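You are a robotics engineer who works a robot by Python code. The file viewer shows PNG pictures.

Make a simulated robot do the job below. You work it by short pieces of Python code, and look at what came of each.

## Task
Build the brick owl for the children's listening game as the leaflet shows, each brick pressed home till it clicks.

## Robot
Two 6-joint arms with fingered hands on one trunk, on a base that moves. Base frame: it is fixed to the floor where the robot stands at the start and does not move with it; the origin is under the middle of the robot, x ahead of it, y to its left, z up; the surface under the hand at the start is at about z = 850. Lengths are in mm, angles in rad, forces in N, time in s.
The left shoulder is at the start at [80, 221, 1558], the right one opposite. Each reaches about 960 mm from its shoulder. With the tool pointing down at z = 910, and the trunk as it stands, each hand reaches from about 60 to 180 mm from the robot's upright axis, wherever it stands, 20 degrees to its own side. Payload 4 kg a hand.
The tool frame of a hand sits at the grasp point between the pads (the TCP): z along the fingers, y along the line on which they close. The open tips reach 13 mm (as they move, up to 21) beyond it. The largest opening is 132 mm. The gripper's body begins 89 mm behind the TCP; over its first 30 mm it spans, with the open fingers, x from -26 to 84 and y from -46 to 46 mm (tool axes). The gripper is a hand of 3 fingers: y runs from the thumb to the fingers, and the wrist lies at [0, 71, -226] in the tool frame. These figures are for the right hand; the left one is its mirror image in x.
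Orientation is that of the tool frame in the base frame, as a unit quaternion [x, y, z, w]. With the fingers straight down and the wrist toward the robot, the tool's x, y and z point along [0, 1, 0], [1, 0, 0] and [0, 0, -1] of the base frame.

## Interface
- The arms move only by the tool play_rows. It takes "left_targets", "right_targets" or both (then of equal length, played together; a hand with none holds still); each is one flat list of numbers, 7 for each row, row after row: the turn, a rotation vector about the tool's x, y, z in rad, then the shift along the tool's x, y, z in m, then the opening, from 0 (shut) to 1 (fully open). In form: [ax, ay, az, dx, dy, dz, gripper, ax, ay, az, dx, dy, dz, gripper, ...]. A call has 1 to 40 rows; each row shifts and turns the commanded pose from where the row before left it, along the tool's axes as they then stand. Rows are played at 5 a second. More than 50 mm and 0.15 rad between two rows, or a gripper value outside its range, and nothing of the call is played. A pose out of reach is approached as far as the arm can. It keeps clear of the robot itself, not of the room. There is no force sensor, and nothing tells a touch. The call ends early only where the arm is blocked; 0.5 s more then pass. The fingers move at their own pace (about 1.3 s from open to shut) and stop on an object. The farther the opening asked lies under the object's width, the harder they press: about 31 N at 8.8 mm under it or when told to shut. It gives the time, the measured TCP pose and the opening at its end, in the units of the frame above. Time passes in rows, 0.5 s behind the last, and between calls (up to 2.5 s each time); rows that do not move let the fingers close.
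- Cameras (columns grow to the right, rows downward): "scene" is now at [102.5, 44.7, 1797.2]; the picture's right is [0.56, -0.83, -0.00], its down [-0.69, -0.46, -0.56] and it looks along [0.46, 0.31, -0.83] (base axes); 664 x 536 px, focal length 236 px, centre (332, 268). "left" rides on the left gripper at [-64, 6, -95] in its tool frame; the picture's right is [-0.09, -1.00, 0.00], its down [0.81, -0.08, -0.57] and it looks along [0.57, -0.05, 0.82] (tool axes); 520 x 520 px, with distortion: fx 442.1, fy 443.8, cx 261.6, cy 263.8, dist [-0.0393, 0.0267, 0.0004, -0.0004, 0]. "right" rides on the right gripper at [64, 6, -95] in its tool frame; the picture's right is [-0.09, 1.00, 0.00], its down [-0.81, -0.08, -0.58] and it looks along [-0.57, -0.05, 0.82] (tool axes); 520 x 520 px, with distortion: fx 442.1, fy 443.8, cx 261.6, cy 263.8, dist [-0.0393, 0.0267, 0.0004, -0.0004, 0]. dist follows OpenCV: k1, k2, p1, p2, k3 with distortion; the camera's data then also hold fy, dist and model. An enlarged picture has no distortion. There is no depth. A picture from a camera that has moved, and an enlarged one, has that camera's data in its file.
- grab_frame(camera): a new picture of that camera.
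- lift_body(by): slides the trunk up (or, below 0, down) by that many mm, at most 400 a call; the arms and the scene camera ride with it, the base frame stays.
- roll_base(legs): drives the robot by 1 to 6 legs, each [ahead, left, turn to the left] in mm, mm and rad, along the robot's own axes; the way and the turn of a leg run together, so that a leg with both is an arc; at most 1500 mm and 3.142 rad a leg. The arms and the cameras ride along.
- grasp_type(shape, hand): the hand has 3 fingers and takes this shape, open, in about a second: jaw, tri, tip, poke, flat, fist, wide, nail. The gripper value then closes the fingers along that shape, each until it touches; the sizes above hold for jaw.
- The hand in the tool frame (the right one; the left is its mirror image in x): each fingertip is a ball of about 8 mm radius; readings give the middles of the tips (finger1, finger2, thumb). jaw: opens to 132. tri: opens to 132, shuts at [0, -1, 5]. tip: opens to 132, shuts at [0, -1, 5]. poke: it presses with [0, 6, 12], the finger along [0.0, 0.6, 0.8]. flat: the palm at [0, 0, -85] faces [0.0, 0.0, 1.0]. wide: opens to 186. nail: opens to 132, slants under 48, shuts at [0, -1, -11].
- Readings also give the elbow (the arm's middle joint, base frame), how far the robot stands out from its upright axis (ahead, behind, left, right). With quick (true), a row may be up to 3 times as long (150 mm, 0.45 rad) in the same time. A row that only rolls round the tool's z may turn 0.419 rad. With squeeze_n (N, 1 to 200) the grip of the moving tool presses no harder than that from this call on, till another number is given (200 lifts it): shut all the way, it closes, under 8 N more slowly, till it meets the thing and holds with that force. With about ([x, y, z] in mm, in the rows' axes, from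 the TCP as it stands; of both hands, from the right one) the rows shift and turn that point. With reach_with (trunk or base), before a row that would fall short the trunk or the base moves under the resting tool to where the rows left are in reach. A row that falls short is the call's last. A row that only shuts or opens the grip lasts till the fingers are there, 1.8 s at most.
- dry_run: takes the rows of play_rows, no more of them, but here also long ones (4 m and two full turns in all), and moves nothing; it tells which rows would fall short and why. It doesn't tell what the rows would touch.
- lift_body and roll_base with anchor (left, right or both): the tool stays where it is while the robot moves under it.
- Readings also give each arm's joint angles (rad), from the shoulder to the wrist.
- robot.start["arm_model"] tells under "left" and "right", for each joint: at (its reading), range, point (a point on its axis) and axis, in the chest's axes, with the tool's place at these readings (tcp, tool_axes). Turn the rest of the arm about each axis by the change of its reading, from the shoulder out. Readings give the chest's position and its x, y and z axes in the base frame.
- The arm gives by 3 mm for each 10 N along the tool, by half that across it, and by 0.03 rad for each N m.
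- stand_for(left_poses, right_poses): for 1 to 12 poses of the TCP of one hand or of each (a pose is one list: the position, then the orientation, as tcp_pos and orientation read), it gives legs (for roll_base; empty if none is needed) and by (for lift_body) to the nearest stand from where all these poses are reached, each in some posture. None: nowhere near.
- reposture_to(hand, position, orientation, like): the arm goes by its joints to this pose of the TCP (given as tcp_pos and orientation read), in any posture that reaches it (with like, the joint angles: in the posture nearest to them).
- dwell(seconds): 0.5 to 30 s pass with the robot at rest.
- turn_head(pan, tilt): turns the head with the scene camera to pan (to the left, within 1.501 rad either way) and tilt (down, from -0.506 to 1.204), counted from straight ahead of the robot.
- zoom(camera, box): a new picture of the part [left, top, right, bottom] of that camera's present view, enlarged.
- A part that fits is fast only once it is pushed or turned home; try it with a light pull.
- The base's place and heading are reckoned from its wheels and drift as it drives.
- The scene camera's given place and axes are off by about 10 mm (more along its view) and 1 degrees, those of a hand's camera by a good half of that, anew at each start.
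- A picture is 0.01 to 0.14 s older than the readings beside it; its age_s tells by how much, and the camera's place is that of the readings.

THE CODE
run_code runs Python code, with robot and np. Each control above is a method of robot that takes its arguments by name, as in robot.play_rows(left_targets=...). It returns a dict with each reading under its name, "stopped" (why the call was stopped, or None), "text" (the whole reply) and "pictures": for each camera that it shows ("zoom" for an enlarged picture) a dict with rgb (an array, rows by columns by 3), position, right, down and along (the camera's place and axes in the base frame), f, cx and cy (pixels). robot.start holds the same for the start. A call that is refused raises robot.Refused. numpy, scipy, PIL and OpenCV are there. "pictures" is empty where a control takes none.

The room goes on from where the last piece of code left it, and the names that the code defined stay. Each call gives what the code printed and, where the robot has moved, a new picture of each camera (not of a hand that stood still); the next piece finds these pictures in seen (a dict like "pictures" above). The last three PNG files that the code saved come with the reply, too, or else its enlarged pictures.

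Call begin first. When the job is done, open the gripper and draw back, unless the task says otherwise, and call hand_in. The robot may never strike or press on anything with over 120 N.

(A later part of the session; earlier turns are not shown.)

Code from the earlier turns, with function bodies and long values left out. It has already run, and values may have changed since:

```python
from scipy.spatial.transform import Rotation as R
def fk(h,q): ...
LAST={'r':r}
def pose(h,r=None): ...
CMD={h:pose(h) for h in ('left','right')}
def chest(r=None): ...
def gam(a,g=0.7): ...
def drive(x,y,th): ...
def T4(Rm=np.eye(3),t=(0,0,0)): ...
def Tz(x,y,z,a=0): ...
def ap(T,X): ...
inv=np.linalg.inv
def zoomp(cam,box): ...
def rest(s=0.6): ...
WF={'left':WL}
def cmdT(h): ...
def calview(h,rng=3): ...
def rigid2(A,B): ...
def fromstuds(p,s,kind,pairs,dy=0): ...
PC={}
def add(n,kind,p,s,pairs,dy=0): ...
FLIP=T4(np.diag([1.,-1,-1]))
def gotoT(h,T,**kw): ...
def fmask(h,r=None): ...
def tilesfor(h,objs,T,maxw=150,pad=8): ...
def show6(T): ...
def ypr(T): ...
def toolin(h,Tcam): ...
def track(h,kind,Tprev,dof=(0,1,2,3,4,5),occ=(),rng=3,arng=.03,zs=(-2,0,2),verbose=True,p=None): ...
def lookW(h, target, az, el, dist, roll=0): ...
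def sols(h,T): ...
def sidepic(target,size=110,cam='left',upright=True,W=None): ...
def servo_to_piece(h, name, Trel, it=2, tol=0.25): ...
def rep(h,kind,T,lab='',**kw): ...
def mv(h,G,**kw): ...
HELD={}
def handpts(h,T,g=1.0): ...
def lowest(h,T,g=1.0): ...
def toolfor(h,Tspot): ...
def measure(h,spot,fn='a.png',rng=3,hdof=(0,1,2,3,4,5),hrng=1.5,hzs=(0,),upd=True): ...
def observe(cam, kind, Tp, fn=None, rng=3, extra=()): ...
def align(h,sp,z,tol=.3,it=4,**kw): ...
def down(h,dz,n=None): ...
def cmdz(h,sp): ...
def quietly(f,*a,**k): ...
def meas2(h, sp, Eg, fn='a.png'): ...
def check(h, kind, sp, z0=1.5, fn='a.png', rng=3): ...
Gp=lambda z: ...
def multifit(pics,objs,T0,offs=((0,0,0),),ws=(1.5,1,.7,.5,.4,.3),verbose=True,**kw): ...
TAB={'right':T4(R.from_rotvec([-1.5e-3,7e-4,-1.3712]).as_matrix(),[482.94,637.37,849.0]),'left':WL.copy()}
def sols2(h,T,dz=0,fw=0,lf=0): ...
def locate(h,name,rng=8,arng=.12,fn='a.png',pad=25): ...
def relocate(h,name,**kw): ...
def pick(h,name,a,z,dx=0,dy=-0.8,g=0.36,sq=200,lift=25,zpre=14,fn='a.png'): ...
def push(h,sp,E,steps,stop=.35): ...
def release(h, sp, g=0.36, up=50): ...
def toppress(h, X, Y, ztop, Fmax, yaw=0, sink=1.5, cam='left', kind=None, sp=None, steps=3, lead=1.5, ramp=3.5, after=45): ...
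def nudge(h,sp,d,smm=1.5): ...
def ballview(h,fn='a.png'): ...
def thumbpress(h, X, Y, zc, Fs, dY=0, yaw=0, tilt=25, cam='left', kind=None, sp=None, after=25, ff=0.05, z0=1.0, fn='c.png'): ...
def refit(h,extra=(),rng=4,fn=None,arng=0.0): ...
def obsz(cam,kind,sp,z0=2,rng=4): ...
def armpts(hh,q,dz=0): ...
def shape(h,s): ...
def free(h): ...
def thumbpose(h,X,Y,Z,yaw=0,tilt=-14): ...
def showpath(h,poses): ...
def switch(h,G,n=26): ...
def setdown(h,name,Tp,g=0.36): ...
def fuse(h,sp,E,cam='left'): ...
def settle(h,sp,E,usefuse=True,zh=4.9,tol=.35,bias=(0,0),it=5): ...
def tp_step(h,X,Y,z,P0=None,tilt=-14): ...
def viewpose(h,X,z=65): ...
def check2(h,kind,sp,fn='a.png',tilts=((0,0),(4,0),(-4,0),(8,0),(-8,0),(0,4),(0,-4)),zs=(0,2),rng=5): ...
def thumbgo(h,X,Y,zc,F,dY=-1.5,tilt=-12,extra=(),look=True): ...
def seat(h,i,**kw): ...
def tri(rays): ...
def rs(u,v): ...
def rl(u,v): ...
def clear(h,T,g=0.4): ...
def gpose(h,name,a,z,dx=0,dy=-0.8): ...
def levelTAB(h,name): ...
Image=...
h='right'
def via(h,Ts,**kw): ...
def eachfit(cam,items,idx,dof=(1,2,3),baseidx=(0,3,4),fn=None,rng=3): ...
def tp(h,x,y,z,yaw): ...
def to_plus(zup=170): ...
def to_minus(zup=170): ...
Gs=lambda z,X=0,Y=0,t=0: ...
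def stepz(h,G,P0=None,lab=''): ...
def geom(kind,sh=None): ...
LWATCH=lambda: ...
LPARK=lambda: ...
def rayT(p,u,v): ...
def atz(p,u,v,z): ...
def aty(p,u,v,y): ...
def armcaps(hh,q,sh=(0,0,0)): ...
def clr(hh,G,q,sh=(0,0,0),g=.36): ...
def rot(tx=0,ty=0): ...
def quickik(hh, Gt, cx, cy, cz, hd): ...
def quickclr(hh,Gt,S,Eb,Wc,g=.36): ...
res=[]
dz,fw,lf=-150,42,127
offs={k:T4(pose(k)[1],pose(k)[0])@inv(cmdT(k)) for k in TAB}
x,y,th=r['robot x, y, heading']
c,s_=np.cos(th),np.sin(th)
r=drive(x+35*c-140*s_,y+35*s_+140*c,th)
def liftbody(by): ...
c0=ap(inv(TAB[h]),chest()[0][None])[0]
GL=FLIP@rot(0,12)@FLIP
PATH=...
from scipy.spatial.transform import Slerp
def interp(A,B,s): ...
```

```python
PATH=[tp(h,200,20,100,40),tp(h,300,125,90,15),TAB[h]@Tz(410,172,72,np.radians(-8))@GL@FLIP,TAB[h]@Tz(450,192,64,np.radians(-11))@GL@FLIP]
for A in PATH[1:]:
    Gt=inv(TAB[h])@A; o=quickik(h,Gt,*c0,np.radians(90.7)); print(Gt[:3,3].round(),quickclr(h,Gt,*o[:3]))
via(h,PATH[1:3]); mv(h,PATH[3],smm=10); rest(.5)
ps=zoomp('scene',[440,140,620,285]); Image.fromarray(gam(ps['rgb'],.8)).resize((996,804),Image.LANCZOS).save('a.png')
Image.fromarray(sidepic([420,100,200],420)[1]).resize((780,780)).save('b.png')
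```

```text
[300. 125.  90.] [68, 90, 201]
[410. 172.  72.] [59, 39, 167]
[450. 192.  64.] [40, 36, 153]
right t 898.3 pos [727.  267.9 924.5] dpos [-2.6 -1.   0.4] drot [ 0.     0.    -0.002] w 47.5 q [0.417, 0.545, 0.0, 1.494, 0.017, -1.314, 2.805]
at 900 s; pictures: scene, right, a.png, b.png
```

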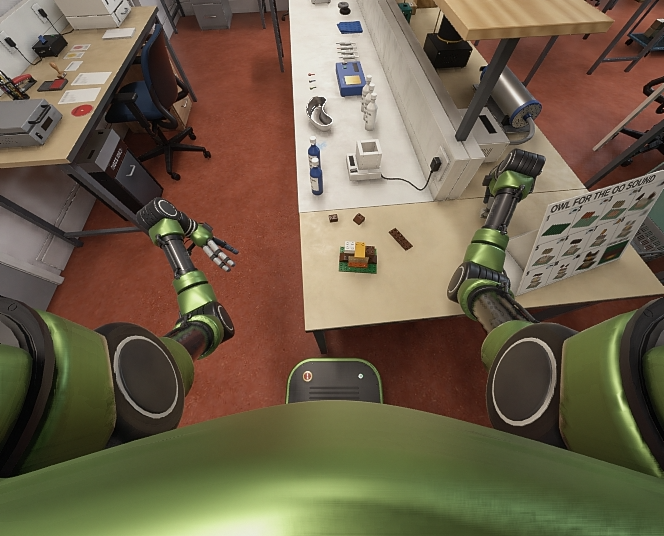

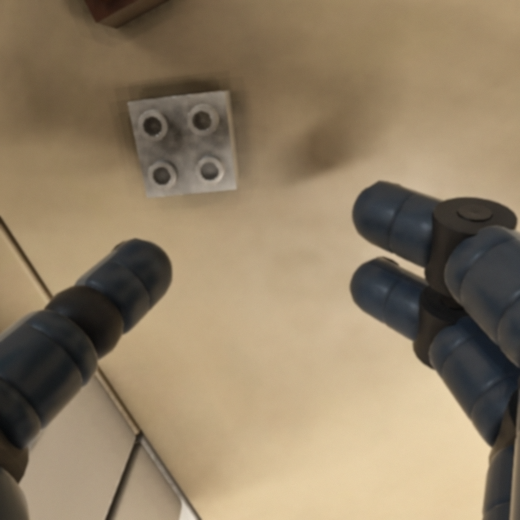

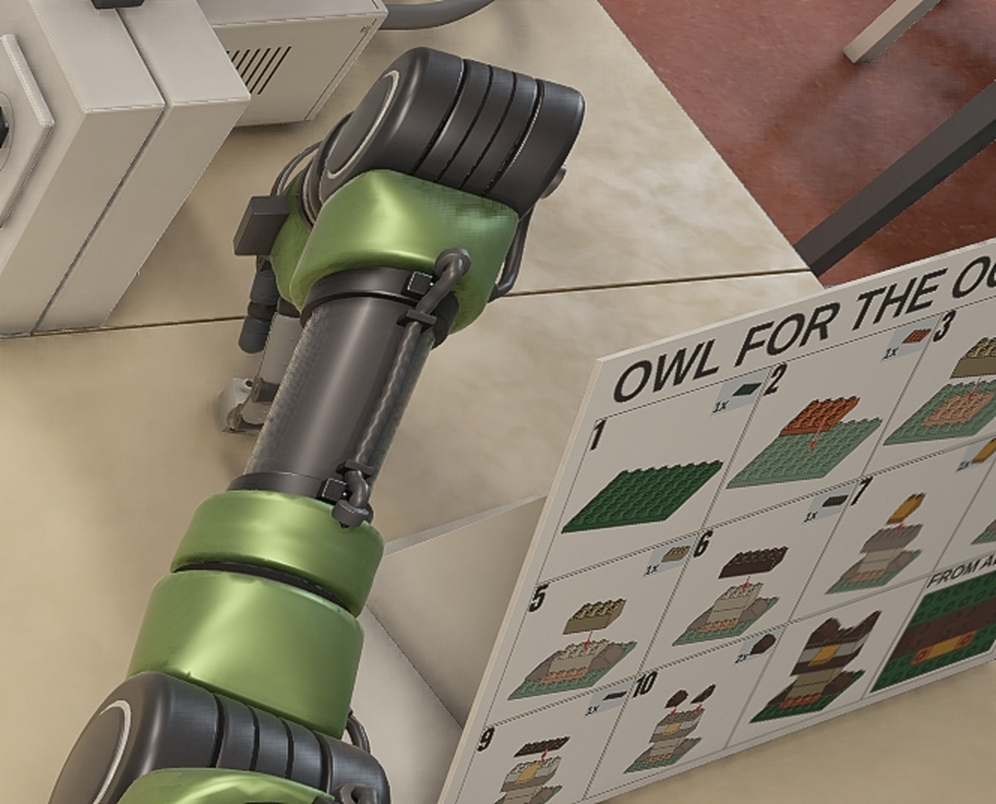

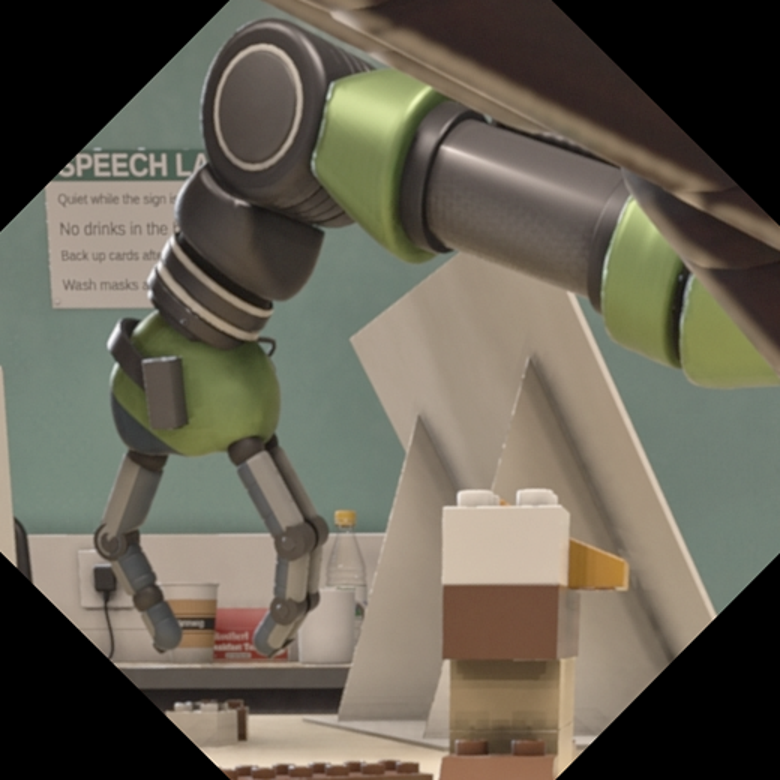

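```python
p,T=locate(h,'w2',rng=12,arng=.12,pad=35,fn='b.png'); levelTAB(h,'w2')
mv(h,gpose(h,'w2',0,50,dx=-7),smm=8); rest(.5)
p,T=locate(h,'w2',rng=4,arng=.06,fn='b.png'); levelTAB(h,'w2')
ps=zoomp('scene',[440,140,620,285]); Image.fromarray(gam(ps['rgb'],.8)).save('a.png')
```

```text
coarse [-3.  7.  0.] 0.0 score 0.224
  fit white n 330 of 367 inl 0.73 med 0.060 {}
  w2 [ 4.8110e+02  2.1076e+02 -1.6000e-01] yaw -10.42 tilt [-0.  0.]
  coarse [0. 0. 0.] 0.0 score 0.217
  fit white n 322 of 335 inl 0.82 med 0.057 {}
  w2 [ 4.8129e+02  2.1059e+02 -4.7000e-01] yaw -10.36 tilt [0. 0.]
at 902 s; pictures: scene, right, b.png, a.png
```

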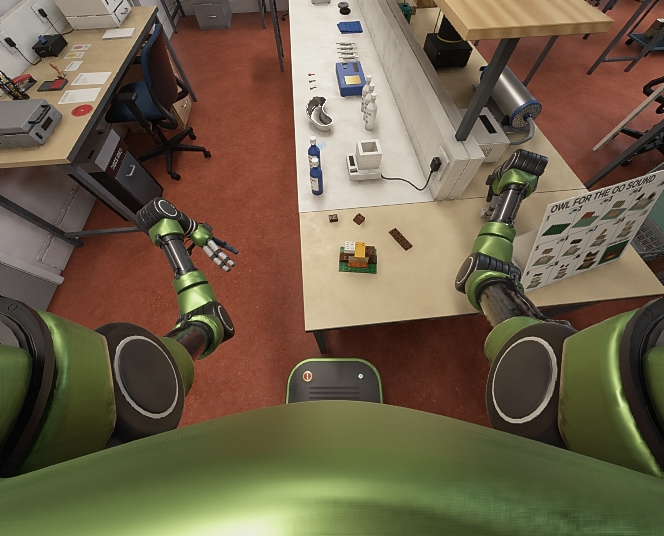

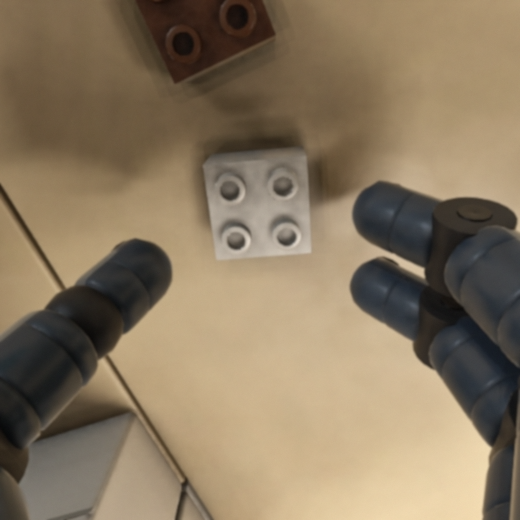

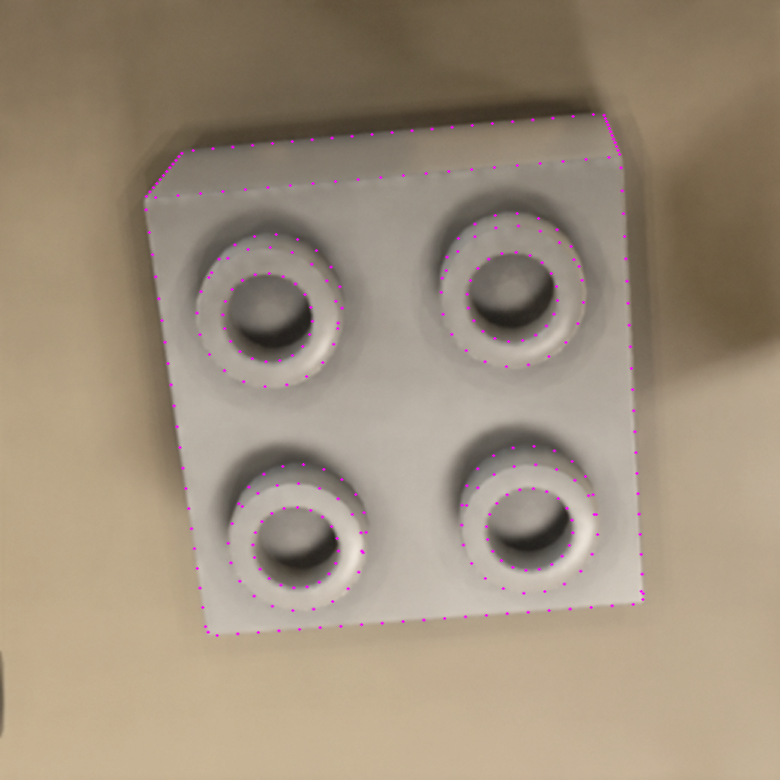

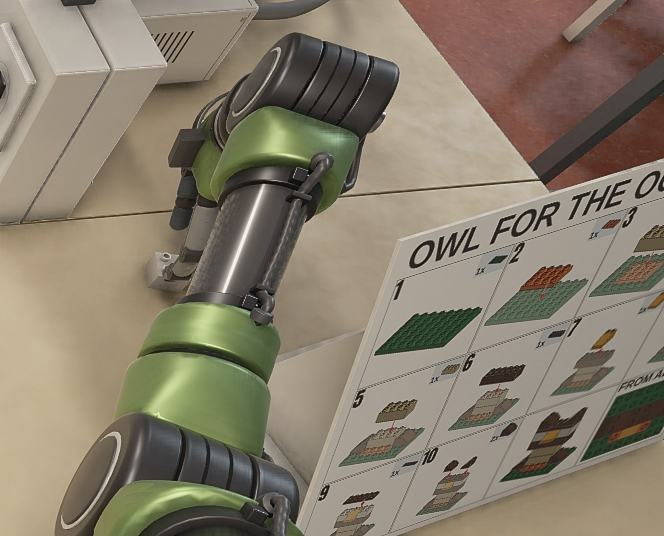

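```python
T=pick(h,'w2',0,18.8,dx=-1,sq=15,lift=25)
tips=np.array(LAST['r']['right_fingertips']); print('tips in piece',ap(inv(HELD[h][1]),tips).round(1))
```

```text
pre   [-0.89 -1.29 33.03] yaw -0.15 tilt [-11.91   0.03]
 down  [-1.28 -0.33 19.85] yaw 0.31 tilt [-11.91  -0.07] [[11.6, 31.6, 5.0], [-12.0, 31.5, 6.1], [-0.1, -32.7, 4.3]]
 shut  [-1.05  0.11 18.86] yaw 1.27 tilt [-11.48   1.32] 27.7 [[12.1, 21.8, 4.7], [-12.0, 20.5, 4.8], [-0.5, -21.9, 3.2]]
  fit white n 303 of 307 inl 0.85 med 0.049 {}
 lift  [-1.04  0.1  18.9 ] yaw 1.16 tilt [-11.32   1.29] 27.7 [[12.1, 21.8, 4.7], [-12.0, 20.5, 4.8], [-0.5, -21.9, 3.2]]
tips in piece [[ 12.1 -21.6  17.2]
 [-11.5 -20.7  12.4]
 [ -1.2  21.9  15.1]]
at 910 s; pictures: scene, right, a.png
```

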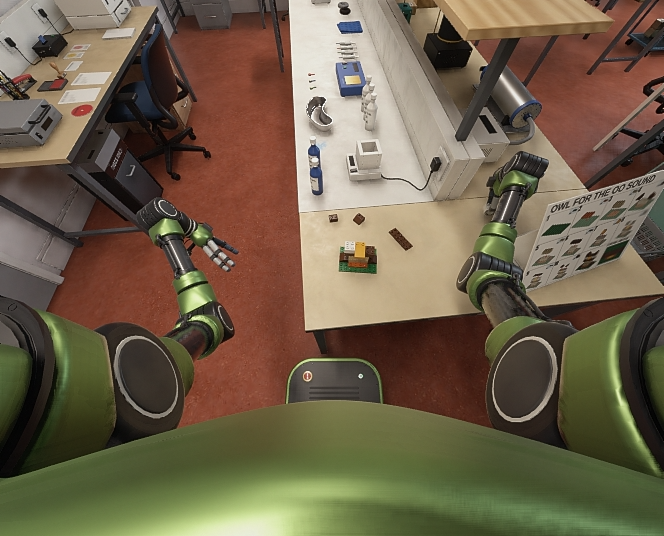

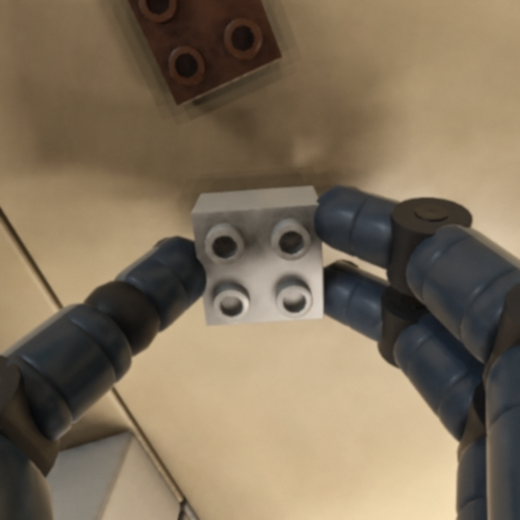

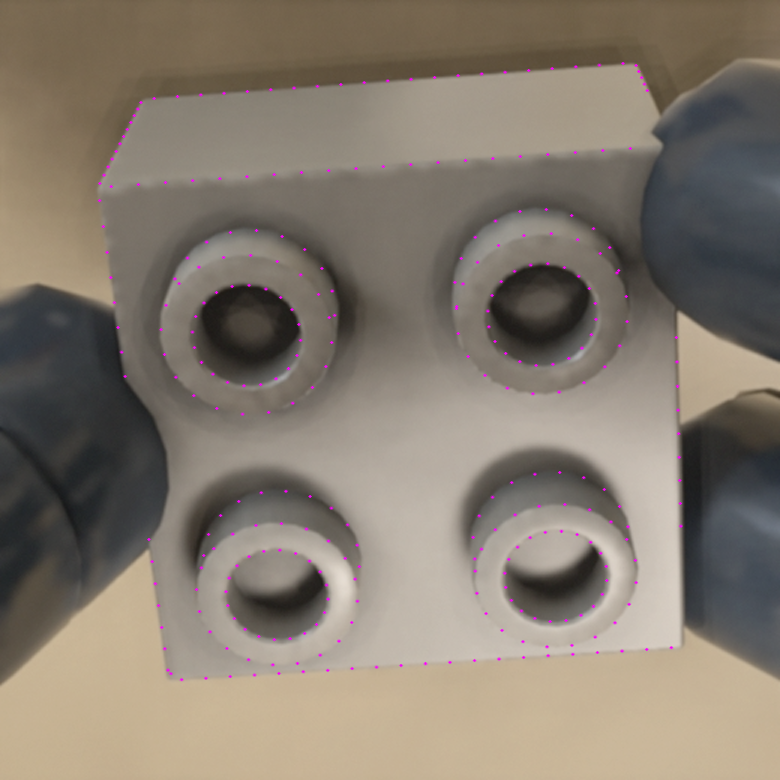

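```python
mv(h,PATH[3],smm=10); via(h,[PATH[2],PATH[1],tp(h,220,20,90,40)]); rest(.5)
GL=np.eye(4)
liftbody(170); c0=ap(inv(TAB[h]),chest()[0][None])[0]
via(h,[tp(h,220,20,120,40)]); rest(.5)
p,T=locate(h,'p26',rng=12,arng=.12,pad=30,fn='a.png')
print(PC['p26'][1][2,3], ypr(inv(TAB[h])@WF[h]))
```

```text
right t 915.0 pos [541.1 424.3 941.3] dpos [-2.  -0.8 -0.5] drot [ 0.002  0.001 -0.003] w 26.9 q [0.351, 0.185, 0.0, 2.122, 0.616, -1.843, 2.423] 
right [ 1.000e+00 -1.000e-01  1.708e+02]
left [  0.9  -0.4 168.5]
dz 168.79999999999995 None [589.0, 290.0, 543.0, 410.0]
right t 919.9 pos [542.8 423.1 972.4] dpos [-0.3 -2.   0.6] drot [ 0.001  0.003 -0.003] w 26.9 q [0.353, 0.031, 0.0, 1.869, 0.592, -1.508, 2.19] 
  coarse [-3.  4.  0.] 0.0 score 0.202
  fit p26 n 619 of 881 inl 0.75 med 0.070 {}
  p26 [151.75  97.89  -3.17] yaw -56.04 tilt [-0. -0.]
-3.167519634995898 [-3.36 11.73 -1.78] yaw -3.75 tilt [-0.37  0.03]
at 920 s; pictures: scene, right, left, a.png
```

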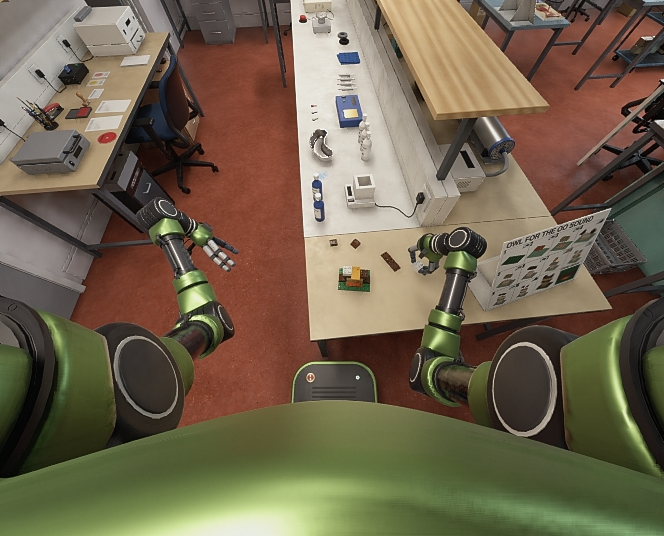

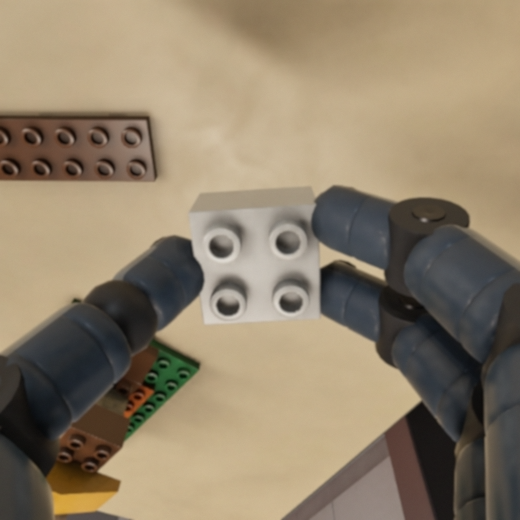

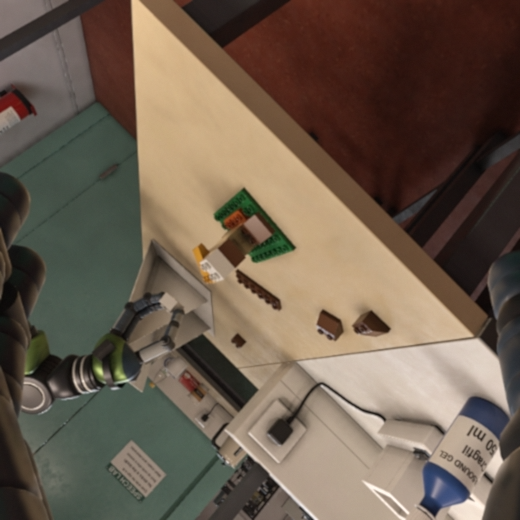

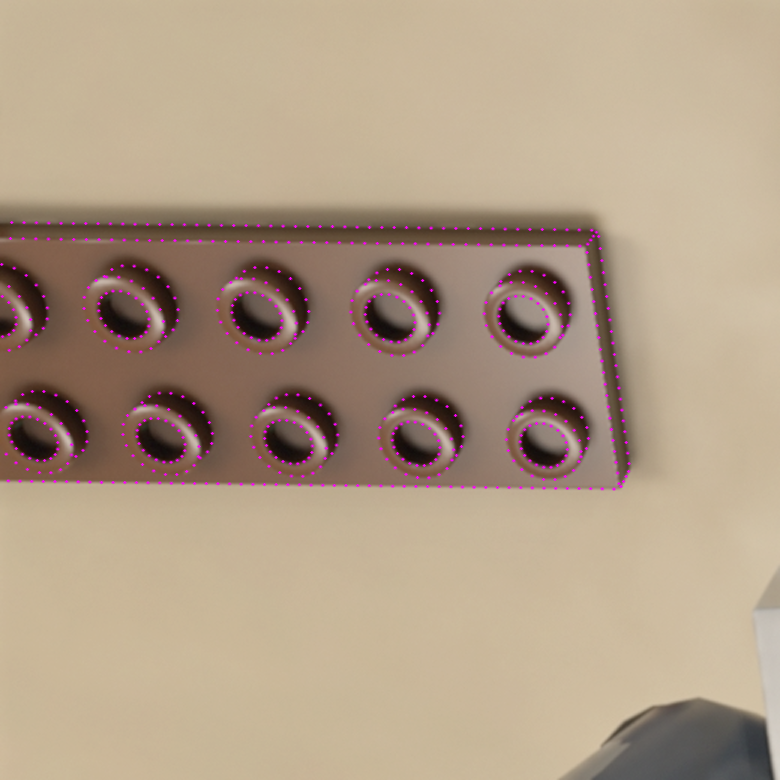

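```python
levelTAB(h,'p26')
setdown(h,'w2',Tz(230,-20,0,np.radians(40))); HELD.pop(h,None); rest(.5)
p,T=locate(h,'w2',rng=4,arng=.06,fn='a.png')
SW=(215,10,90)
for yw in (-105,-95,-85,55,65,75): print(yw,sols(h,tp(h,*SW,yw)))
def swcheck(G0,G1,n=26):
    q0=np.array(sols(h,G0)[0][0]); q1=np.array(sols(h,G1)[0][0]); c,A=chest(); out=[]
    for s in np.linspace(0,1,9):
        q=q0+(q1-q0)*s; p,Rm,_=fk(h,q); G=T4(A@Rm,A@p+c); X,rr=handpts(h,inv(TAB[h])@G,.4)
        print((inv(TAB[h])@G)[:3,3].round(),'low',(X[:,2]-rr).min().round(),'xmin',(X[:,0]-rr).min().round(),clr(h,G,q))
swcheck(tp(h,*SW,60),tp(h,*SW,-95))
```

```text
in hand [-1.03 -0.66 19.33] yaw 1.23 tilt [-11.44   0.24]
right t 921.6 pos [504.3 407.3 881.2] dpos [-0.3 -0.4  1.3] drot [-0.001  0.003 -0.002] w 26.9 q [0.347, -0.18, 0.0, 1.808, 0.55, -1.157, 1.913] 
  coarse [0. 0. 0.] 0.0 score 0.207
  fit white n 319 of 336 inl 0.87 med 0.054 {}
  w2 [230.12 -19.59   0.75] yaw 39.86 tilt [0. 0.]
-105 [([0.03, 0.14, 0.0, 1.63, -0.71, -1.88, -1.52], 0.12)]
-95 [([0.03, 0.11, 0.0, 1.67, -0.71, -1.78, -1.66], 0.23)]
-85 [([0.03, 0.08, 0.0, 1.71, -0.7, -1.67, -1.79], 0.33)]
55 [([0.36, 0.05, 0.0, 1.75, 0.67, -1.58, 1.92], 0.43)]
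65 [([0.36, 0.08, 0.0, 1.71, 0.7, -1.68, 1.78], 0.32)]
75 [([0.36, 0.11, 0.0, 1.67, 0.72, -1.79, 1.64], 0.22)]
[213.   9.  89.] low 75.0 xmin 153.0 [110, 197, 278]
[247.  37.  85.] low 65.0 xmin 170.0 [122, 185, 271]
[263.  67.  92.] low 64.0 xmin 176.0 [135, 185, 264]
[260.  91. 101.] low 67.0 xmin 159.0 [149, 155, 258]
[244. 105. 105.] low 68.0 xmin 138.0 [164, 148, 253]
[223. 102. 100.] low 67.0 xmin 129.0 [178, 158, 248]
[207.  83.  91.] low 64.0 xmin 119.0 [184, 189, 244]
[204.  50.  85.] low 65.0 xmin 102.0 [185, 227, 242]
[215.   9.  89.] low 75.0 xmin 85.0 [180, 235, 241]
at 927 s; pictures: scene, right, a.png
```

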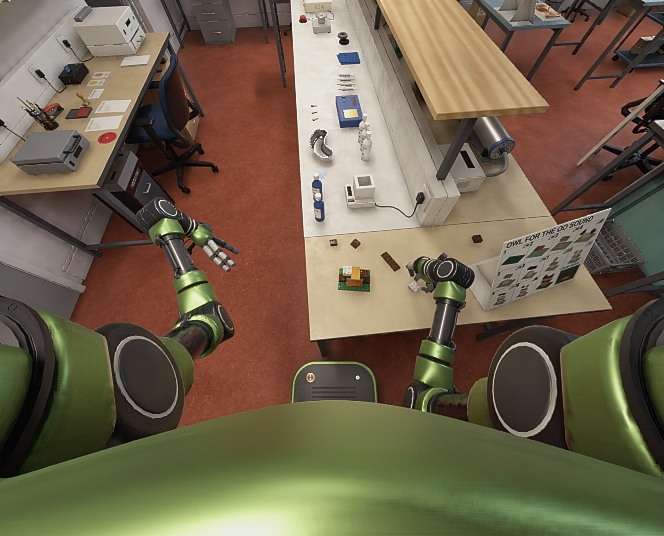

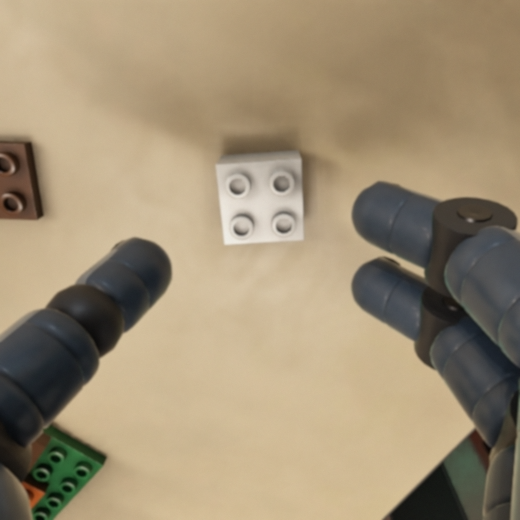

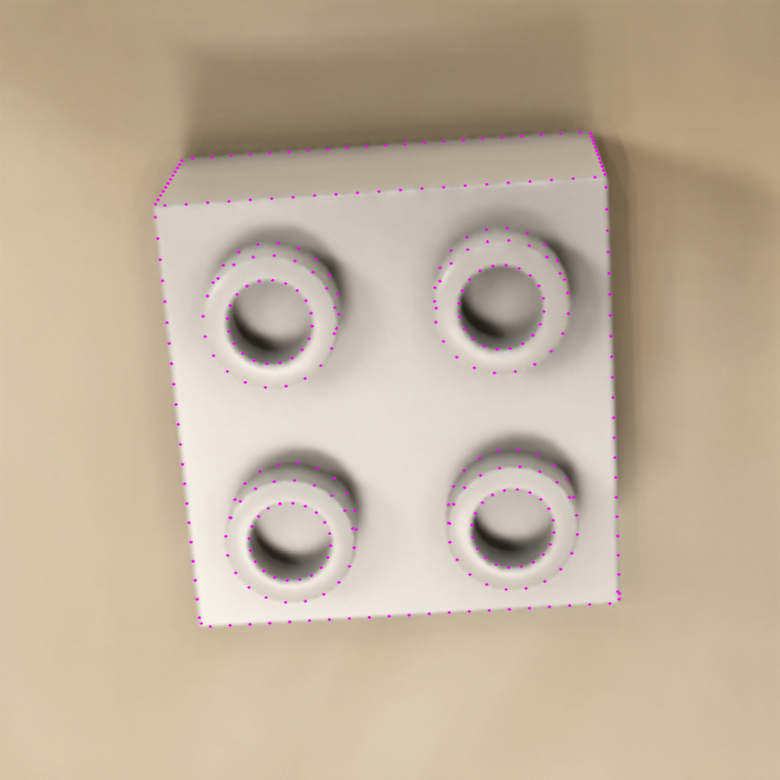

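```python
levelTAB(h,'w2')
def to_plus(zup=170):
    h='right'; via(h,[tp(h,140,0,zup,-25),tp(h,205,10,110,-60),tp(h,*SW,-95)]); switch(h,tp(h,*SW,60)); via(h,[tp(h,215,10,zup,55)])
def to_minus():
    h='right'; via(h,[tp(h,*SW,60)]); switch(h,tp(h,*SW,-95))
to_minus()
via(h,[gpose(h,'w2',-90,85),gpose(h,'w2',-90,55)]); rest(.5)
p,T=locate(h,'w2',rng=6,arng=.06,fn=None); levelTAB(h,'w2')
PC['w2']=('white',PC['w2'][1]@Tz(0,0,0,-np.pi/2))
T=pick(h,'w2',0,20.3,dx=1.2,sq=200,lift=25)
tips=np.array(LAST['r']['right_fingertips']); print('tips in piece',ap(inv(HELD[h][1]),tips).round(1))
```

```text
right t 928.5 pos [529.6 426.  941.3] dpos [-2.7 -2.1  1.9] drot [ 0.001  0.004 -0.   ] w 47.1 q [0.372, 0.047, 0.0, 1.758, 0.691, -1.646, 1.847] 
right t 940.1 pos [532.2 426.  939.5] dpos [-0.1 -2.1  0.1] drot [ 0.    -0.004 -0.001] w 47.1 q [0.03, 0.089, 0.0, 1.709, -0.714, -1.785, -1.662] 
right t 942.1 pos [504.8 407.6 905.4] dpos [-0.8 -0.4  1.1] drot [ 0.002  0.002 -0.003] w 47.1 q [0.124, -0.124, 0.0, 1.838, -0.494, -1.211, -2.321] 
  coarse [ 0. -1.  0.] 0.0 score 0.194
  fit white n 317 of 339 inl 0.77 med 0.058 {}
  w2 [230.4  -20.44  -0.8 ] yaw 39.70 tilt [ 0. -0.]
 pre   [ 1.61 -0.4  34.73] yaw 0.18 tilt [0. 0.]
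 down  [ 1.69 -1.03 20.54] yaw -0.41 tilt [-0. -0.] [[12.4, 31.7, 5.3], [-11.7, 32.2, 5.3], [-0.9, -33.4, 4.1]]
 shut  [ 1.32  1.19 18.56] yaw 0.83 tilt [-0.75  3.  ] 28.0 [[11.3, 22.4, 4.7], [-11.8, 22.7, 4.7], [0.0, -19.6, 3.1]]
  fit white n 285 of 303 inl 0.76 med 0.047 {}
 lift  [ 1.38  1.18 18.69] yaw 0.69 tilt [-0.69  2.38] 28.0 [[11.3, 22.4, 4.7], [-11.8, 22.7, 4.7], [0.0, -19.6, 3.1]]
tips in piece [[ 13.  -21.3  15.1]
 [-10.1 -21.8  14.8]
 [  1.2  20.6  14.8]]
at 950 s; pictures: scene, right, a.png
```

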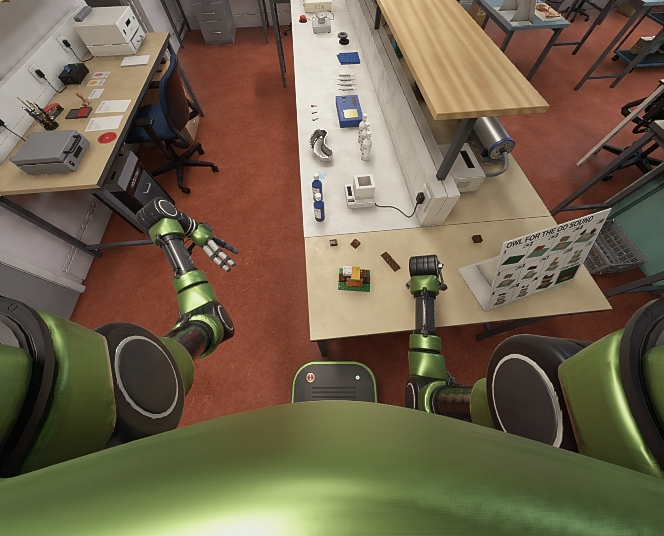

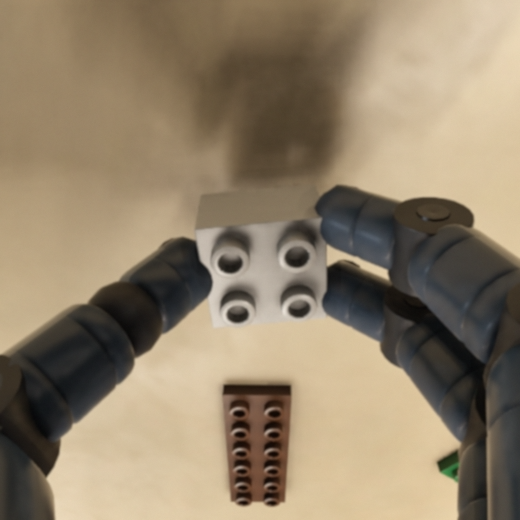

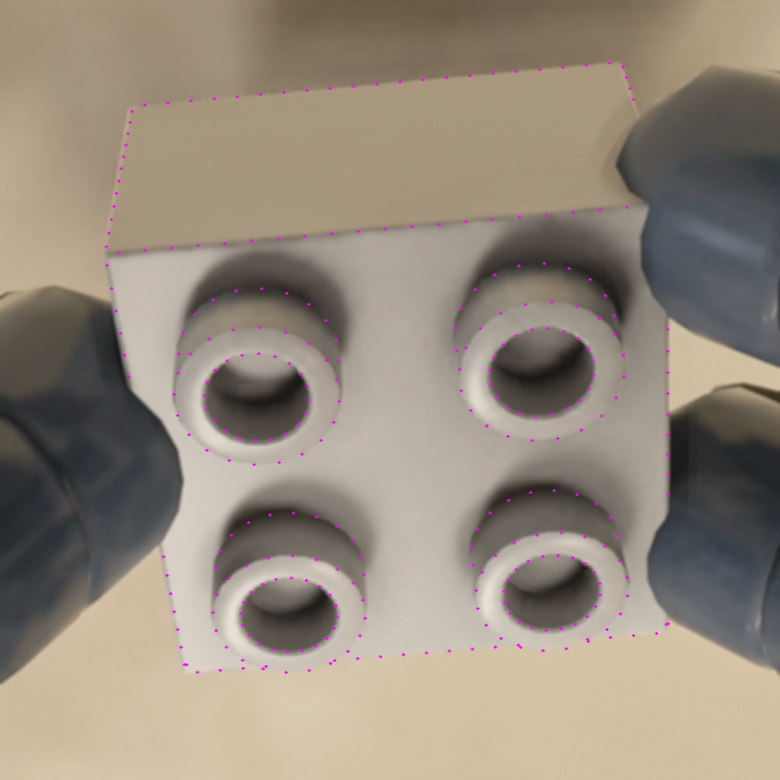

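```python
sp_=Tz(32,0,70.4)
via(h,[tp(h,225,-15,90,-45),tp(h,150,0,150,-25),toolfor(h,Tz(0,0,55)@sp_)]); 
via('left',[lookW('left',[0,0,80],3,20,330,-45)])
mv(h,toolfor(h,Tz(2,0,35)@sp_),smm=8); rest(.5)
E=measure(h,sp_,fn='a.png',rng=5)
refit('left',[('white',sp_@E)],rng=7,arng=.015,fn='b.png')
E2=fuse(h,sp_,E)
```

```text
right t 952.1 pos [496.7 610.1 997. ] dpos [ 0.3 -0.3  2.3] drot [-0.002  0.001 -0.   ] w 27.9 q [-0.309, 0.002, 0.0, 1.984, -0.244, -1.372, -2.8] 
left t 954.8 pos [ 456.5  836.2 1003.1] dpos [-0.   2.1  2.1] drot [-0.003  0.003  0.006] w 130.5 q [0.047, 0.229, 0.0, 1.616, 0.401, -1.676, -2.553] 
  fit white n 283 of 301 inl 0.85 med 0.040 {}
  fit base n 1646 of 1694 inl 0.59 med 0.093 {}
 piece vs spot: [ 3.700e+00 -3.000e-02  3.746e+01] yaw -0.19 tilt [-0.25  0.35] | in hand [ 1.32  0.46 18.57] yaw 0.72 tilt [-0.45  1.99] w 27.9
  fit base n 3106 of 3155 inl 0.41 med 0.154 {}
  frame moved [-1.12 -0.56 -4.61] yaw 0.00 tilt [ 0.32 -0.13] | from table [-4.39  7.68 -5.66] yaw -4.27 tilt [ 0.52 -0.1 ]
  left [ 1.29  0.09 38.01] yaw -0.25 tilt [-0.88  0.68] 
  fused [ 3.69  0.14 37.47] yaw -0.19 tilt [-0.25  0.35]
at 956 s; pictures: scene, right, left, a.png, b.png
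```

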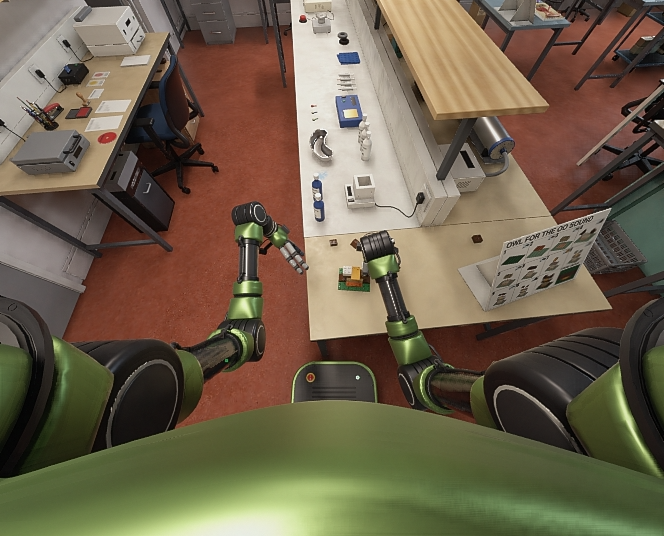

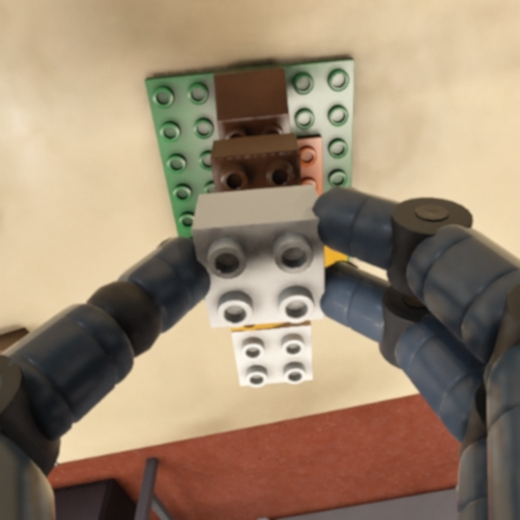

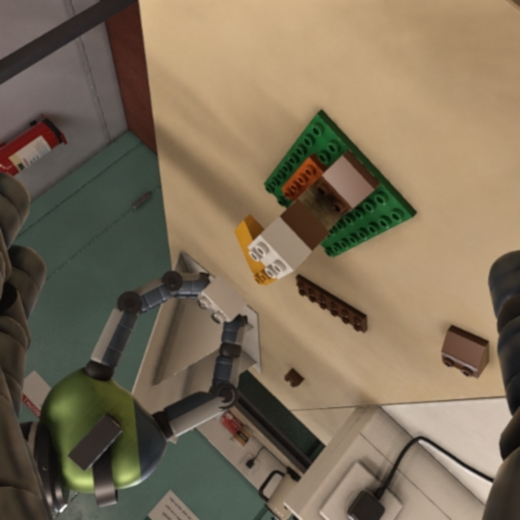

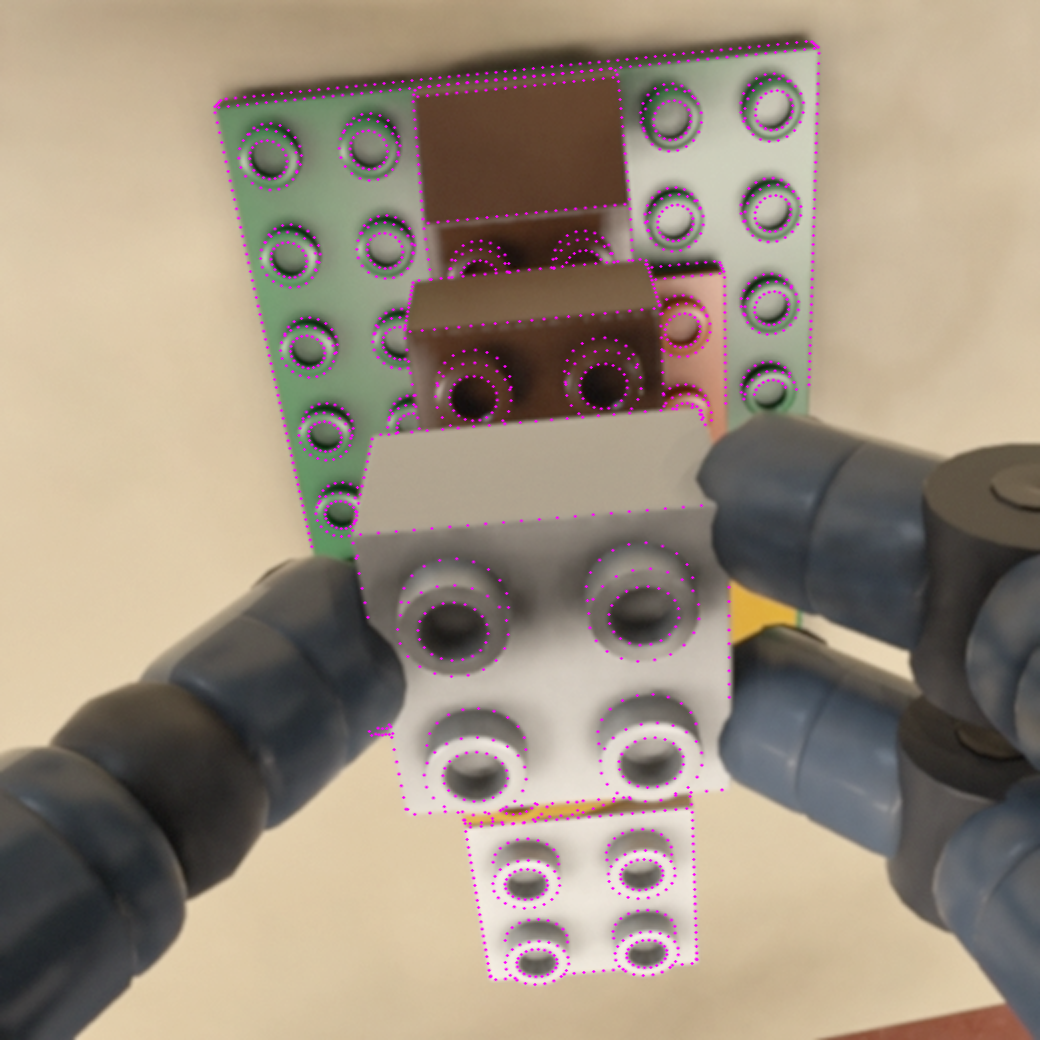

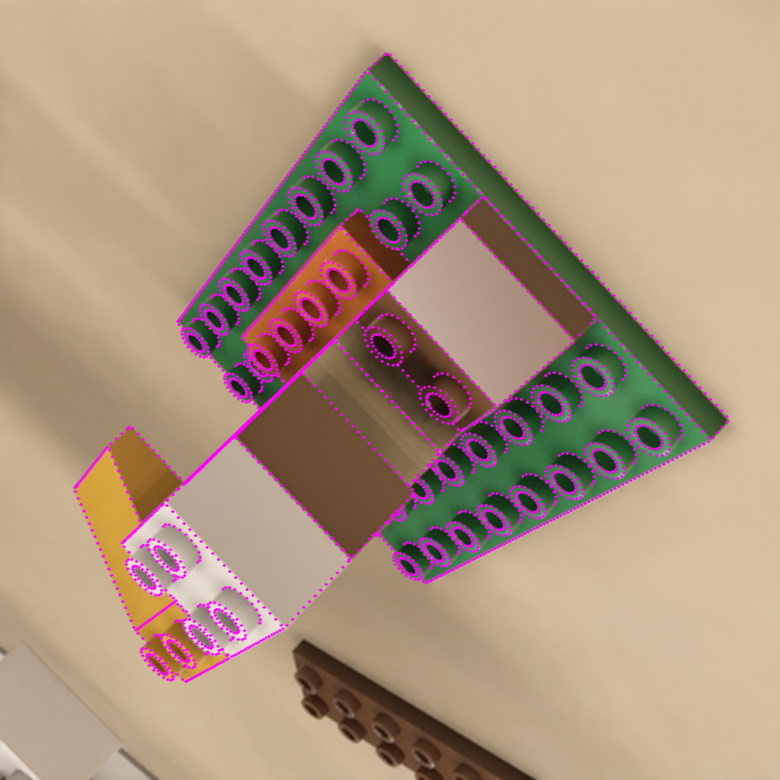

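```python
mv(h,toolfor(h,Tz(1.8,0,22)@sp_),smm=5); rest(.5); E=measure(h,sp_,fn=None)
mv(h,toolfor(h,Tz(1.5,0,10)@sp_),smm=4); rest(.5); E=measure(h,sp_,fn=None); E2=fuse(h,sp_,E)
E=align(h,Tz(.3,0,0)@sp_,6.2,it=3); E=inv(sp_)@Tz(.3,0,0)@sp_@E; E2=fuse(h,sp_,E)
E=measure(h,sp_,fn='a.png')
```

```text
fit white n 283 of 301 inl 0.87 med 0.044 {}
  fit base n 1872 of 1643 inl 0.69 med 0.076 {}
 piece vs spot: [ 1.93  0.59 21.2 ] yaw -0.16 tilt [-0.29  0.02] | in hand [ 1.28  0.45 18.51] yaw 0.71 tilt [-0.4   1.92] w 27.9
  fit white n 279 of 300 inl 0.86 med 0.034 {}
  fit base n 1866 of 1654 inl 0.71 med 0.074 {}
 piece vs spot: [0.96 0.   9.93] yaw 0.42 tilt [-0.24  2.86] | in hand [ 1.35 -0.84 18.66] yaw 0.64 tilt [-0.01 -0.82] w 27.5
  left [-0.6  -0.   10.58] yaw 0.47 tilt [-0.85  2.98] 
  fused [ 1.03  0.06 10.05] yaw 0.42 tilt [-0.24  2.86]
  fit white n 286 of 300 inl 0.81 med 0.037 {}
  fit base n 1898 of 1630 inl 0.70 med 0.074 {}
 piece vs spot: [0.24 0.1  6.03] yaw -0.23 tilt [ 0.09 -0.39] | in hand [ 1.33 -0.85 18.65] yaw 0.78 tilt [-0.13 -0.69] w 27.5
  left [-1.68 -0.09  6.94] yaw -0.21 tilt [-0.61 -0.07] 
  fused [0.63 0.11 6.19] yaw -0.23 tilt [ 0.09 -0.39]
  fit white n 286 of 300 inl 0.84 med 0.034 {}
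  fit base n 1876 of 1630 inl 0.71 med 0.074 {}
 piece vs spot: [0.57 0.06 6.08] yaw -0.19 tilt [ 0.05 -0.33] | in hand [ 1.32 -0.84 18.62] yaw 0.73 tilt [-0.09 -0.75] w 27.5
at 961 s; pictures: scene, right, a.png
```

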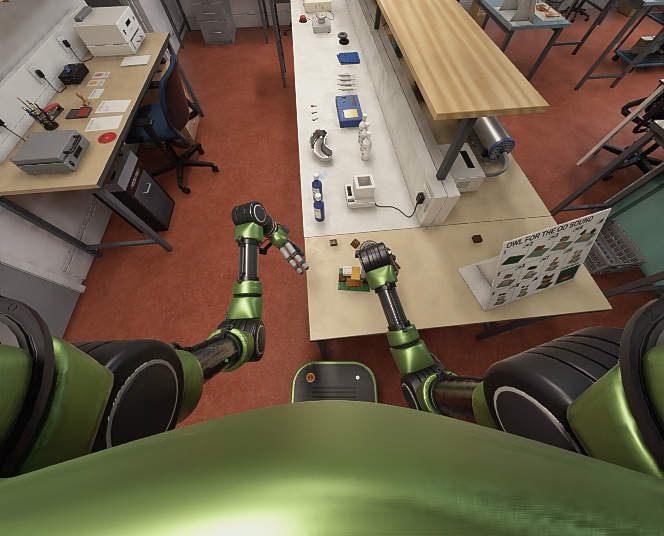

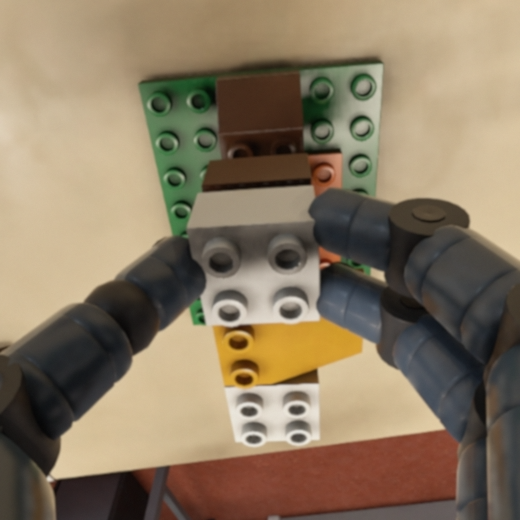

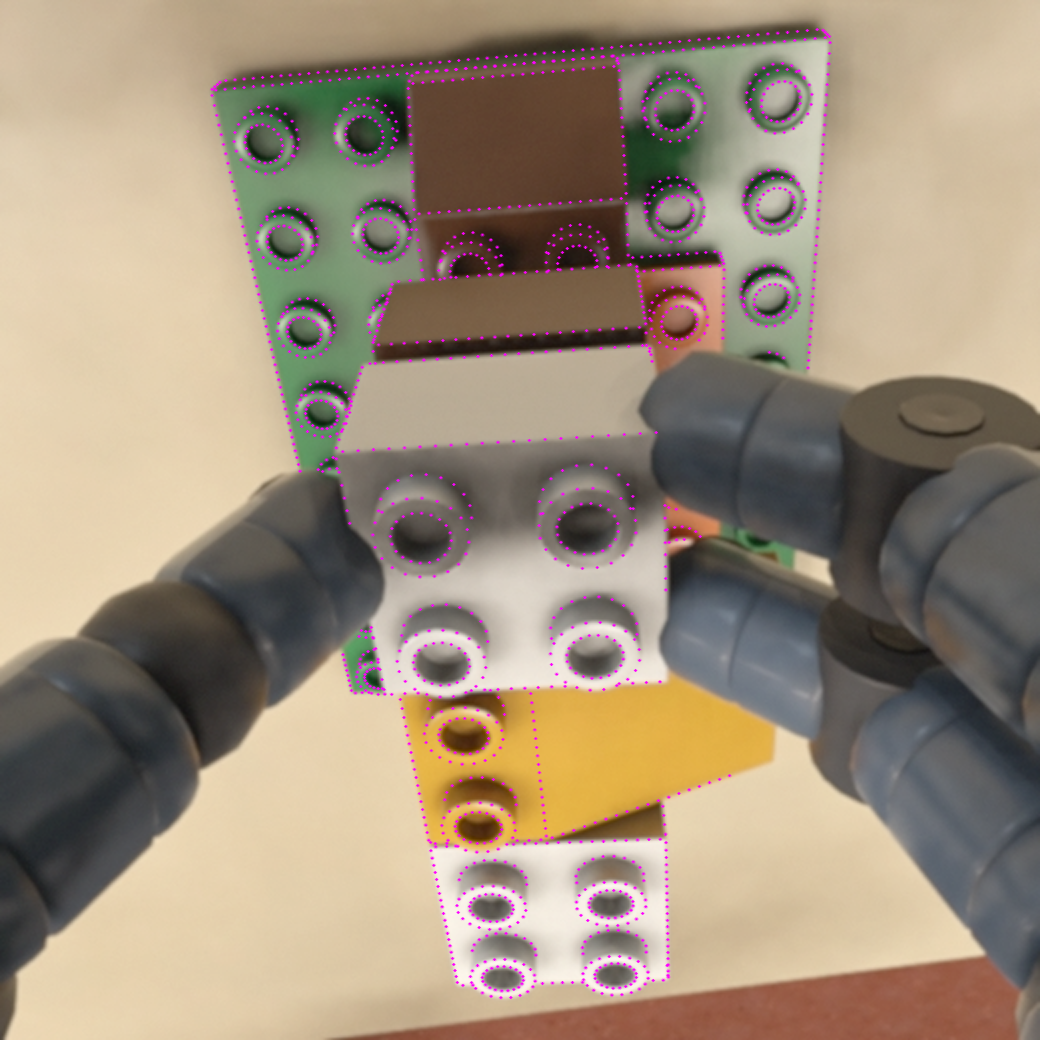

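```python
nudge(h,sp_,[-.3,0,0]); E=measure(h,sp_,fn=None)
E=push(h,sp_,E,(1.5,1.5,2,2,1.5,1.5))
Image.fromarray(sidepic([32,0,88],70)[1]).save('b.png')
```

```text
fit white n 285 of 300 inl 0.85 med 0.032 {}
  fit base n 1868 of 1629 inl 0.72 med 0.072 {}
 piece vs spot: [0.33 0.15 6.33] yaw -0.18 tilt [ 0.   -0.32] | in hand [ 1.36 -0.85 18.66] yaw 0.72 tilt [-0.05 -0.76] w 27.5
cmd 4.8 piece [0.24 0.16 4.69] yaw -0.19 tilt [ 0.04 -0.36] | hand [ 1.36 -0.86 18.67] yaw 0.73 tilt [-0.07 -0.74] w 27.5 z 944.2
cmd 3.3 piece [0.04 0.08 4.  ] yaw -0.19 tilt [-0.02 -0.39] | hand [ 1.37 -0.79 18.66] yaw 0.73 tilt [ 0.01 -0.69] w 28.2 z 943.4
cmd 1.3 piece [-0.02  0.12  3.35] yaw -0.08 tilt [-0.01 -0.5 ] | hand [ 1.33 -0.75 18.38] yaw 0.68 tilt [-0.05 -0.68] w 28.1 z 942.7
cmd -0.7 piece [-0.01  0.09  3.17] yaw -0.11 tilt [ 0.18 -0.51] | hand [ 1.37 -0.66 18.24] yaw 0.69 tilt [-0.21 -0.72] w 28.2 z 942.3
cmd -2.2 piece [-0.01  0.14  2.96] yaw -0.07 tilt [-0.27 -0.49] | hand [ 1.29 -0.58 17.93] yaw 0.66 tilt [ 0.21 -0.8 ] w 28.6 z 941.6
cmd -3.7 piece [-0.04  0.15  1.78] yaw -0.17 tilt [-0.75 -0.61] | hand [ 1.32 -0.53 17.93] yaw 0.73 tilt [ 0.6  -0.68] w 28.6 z 940.8
at 968 s; pictures: scene, right, a.png, b.png
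```

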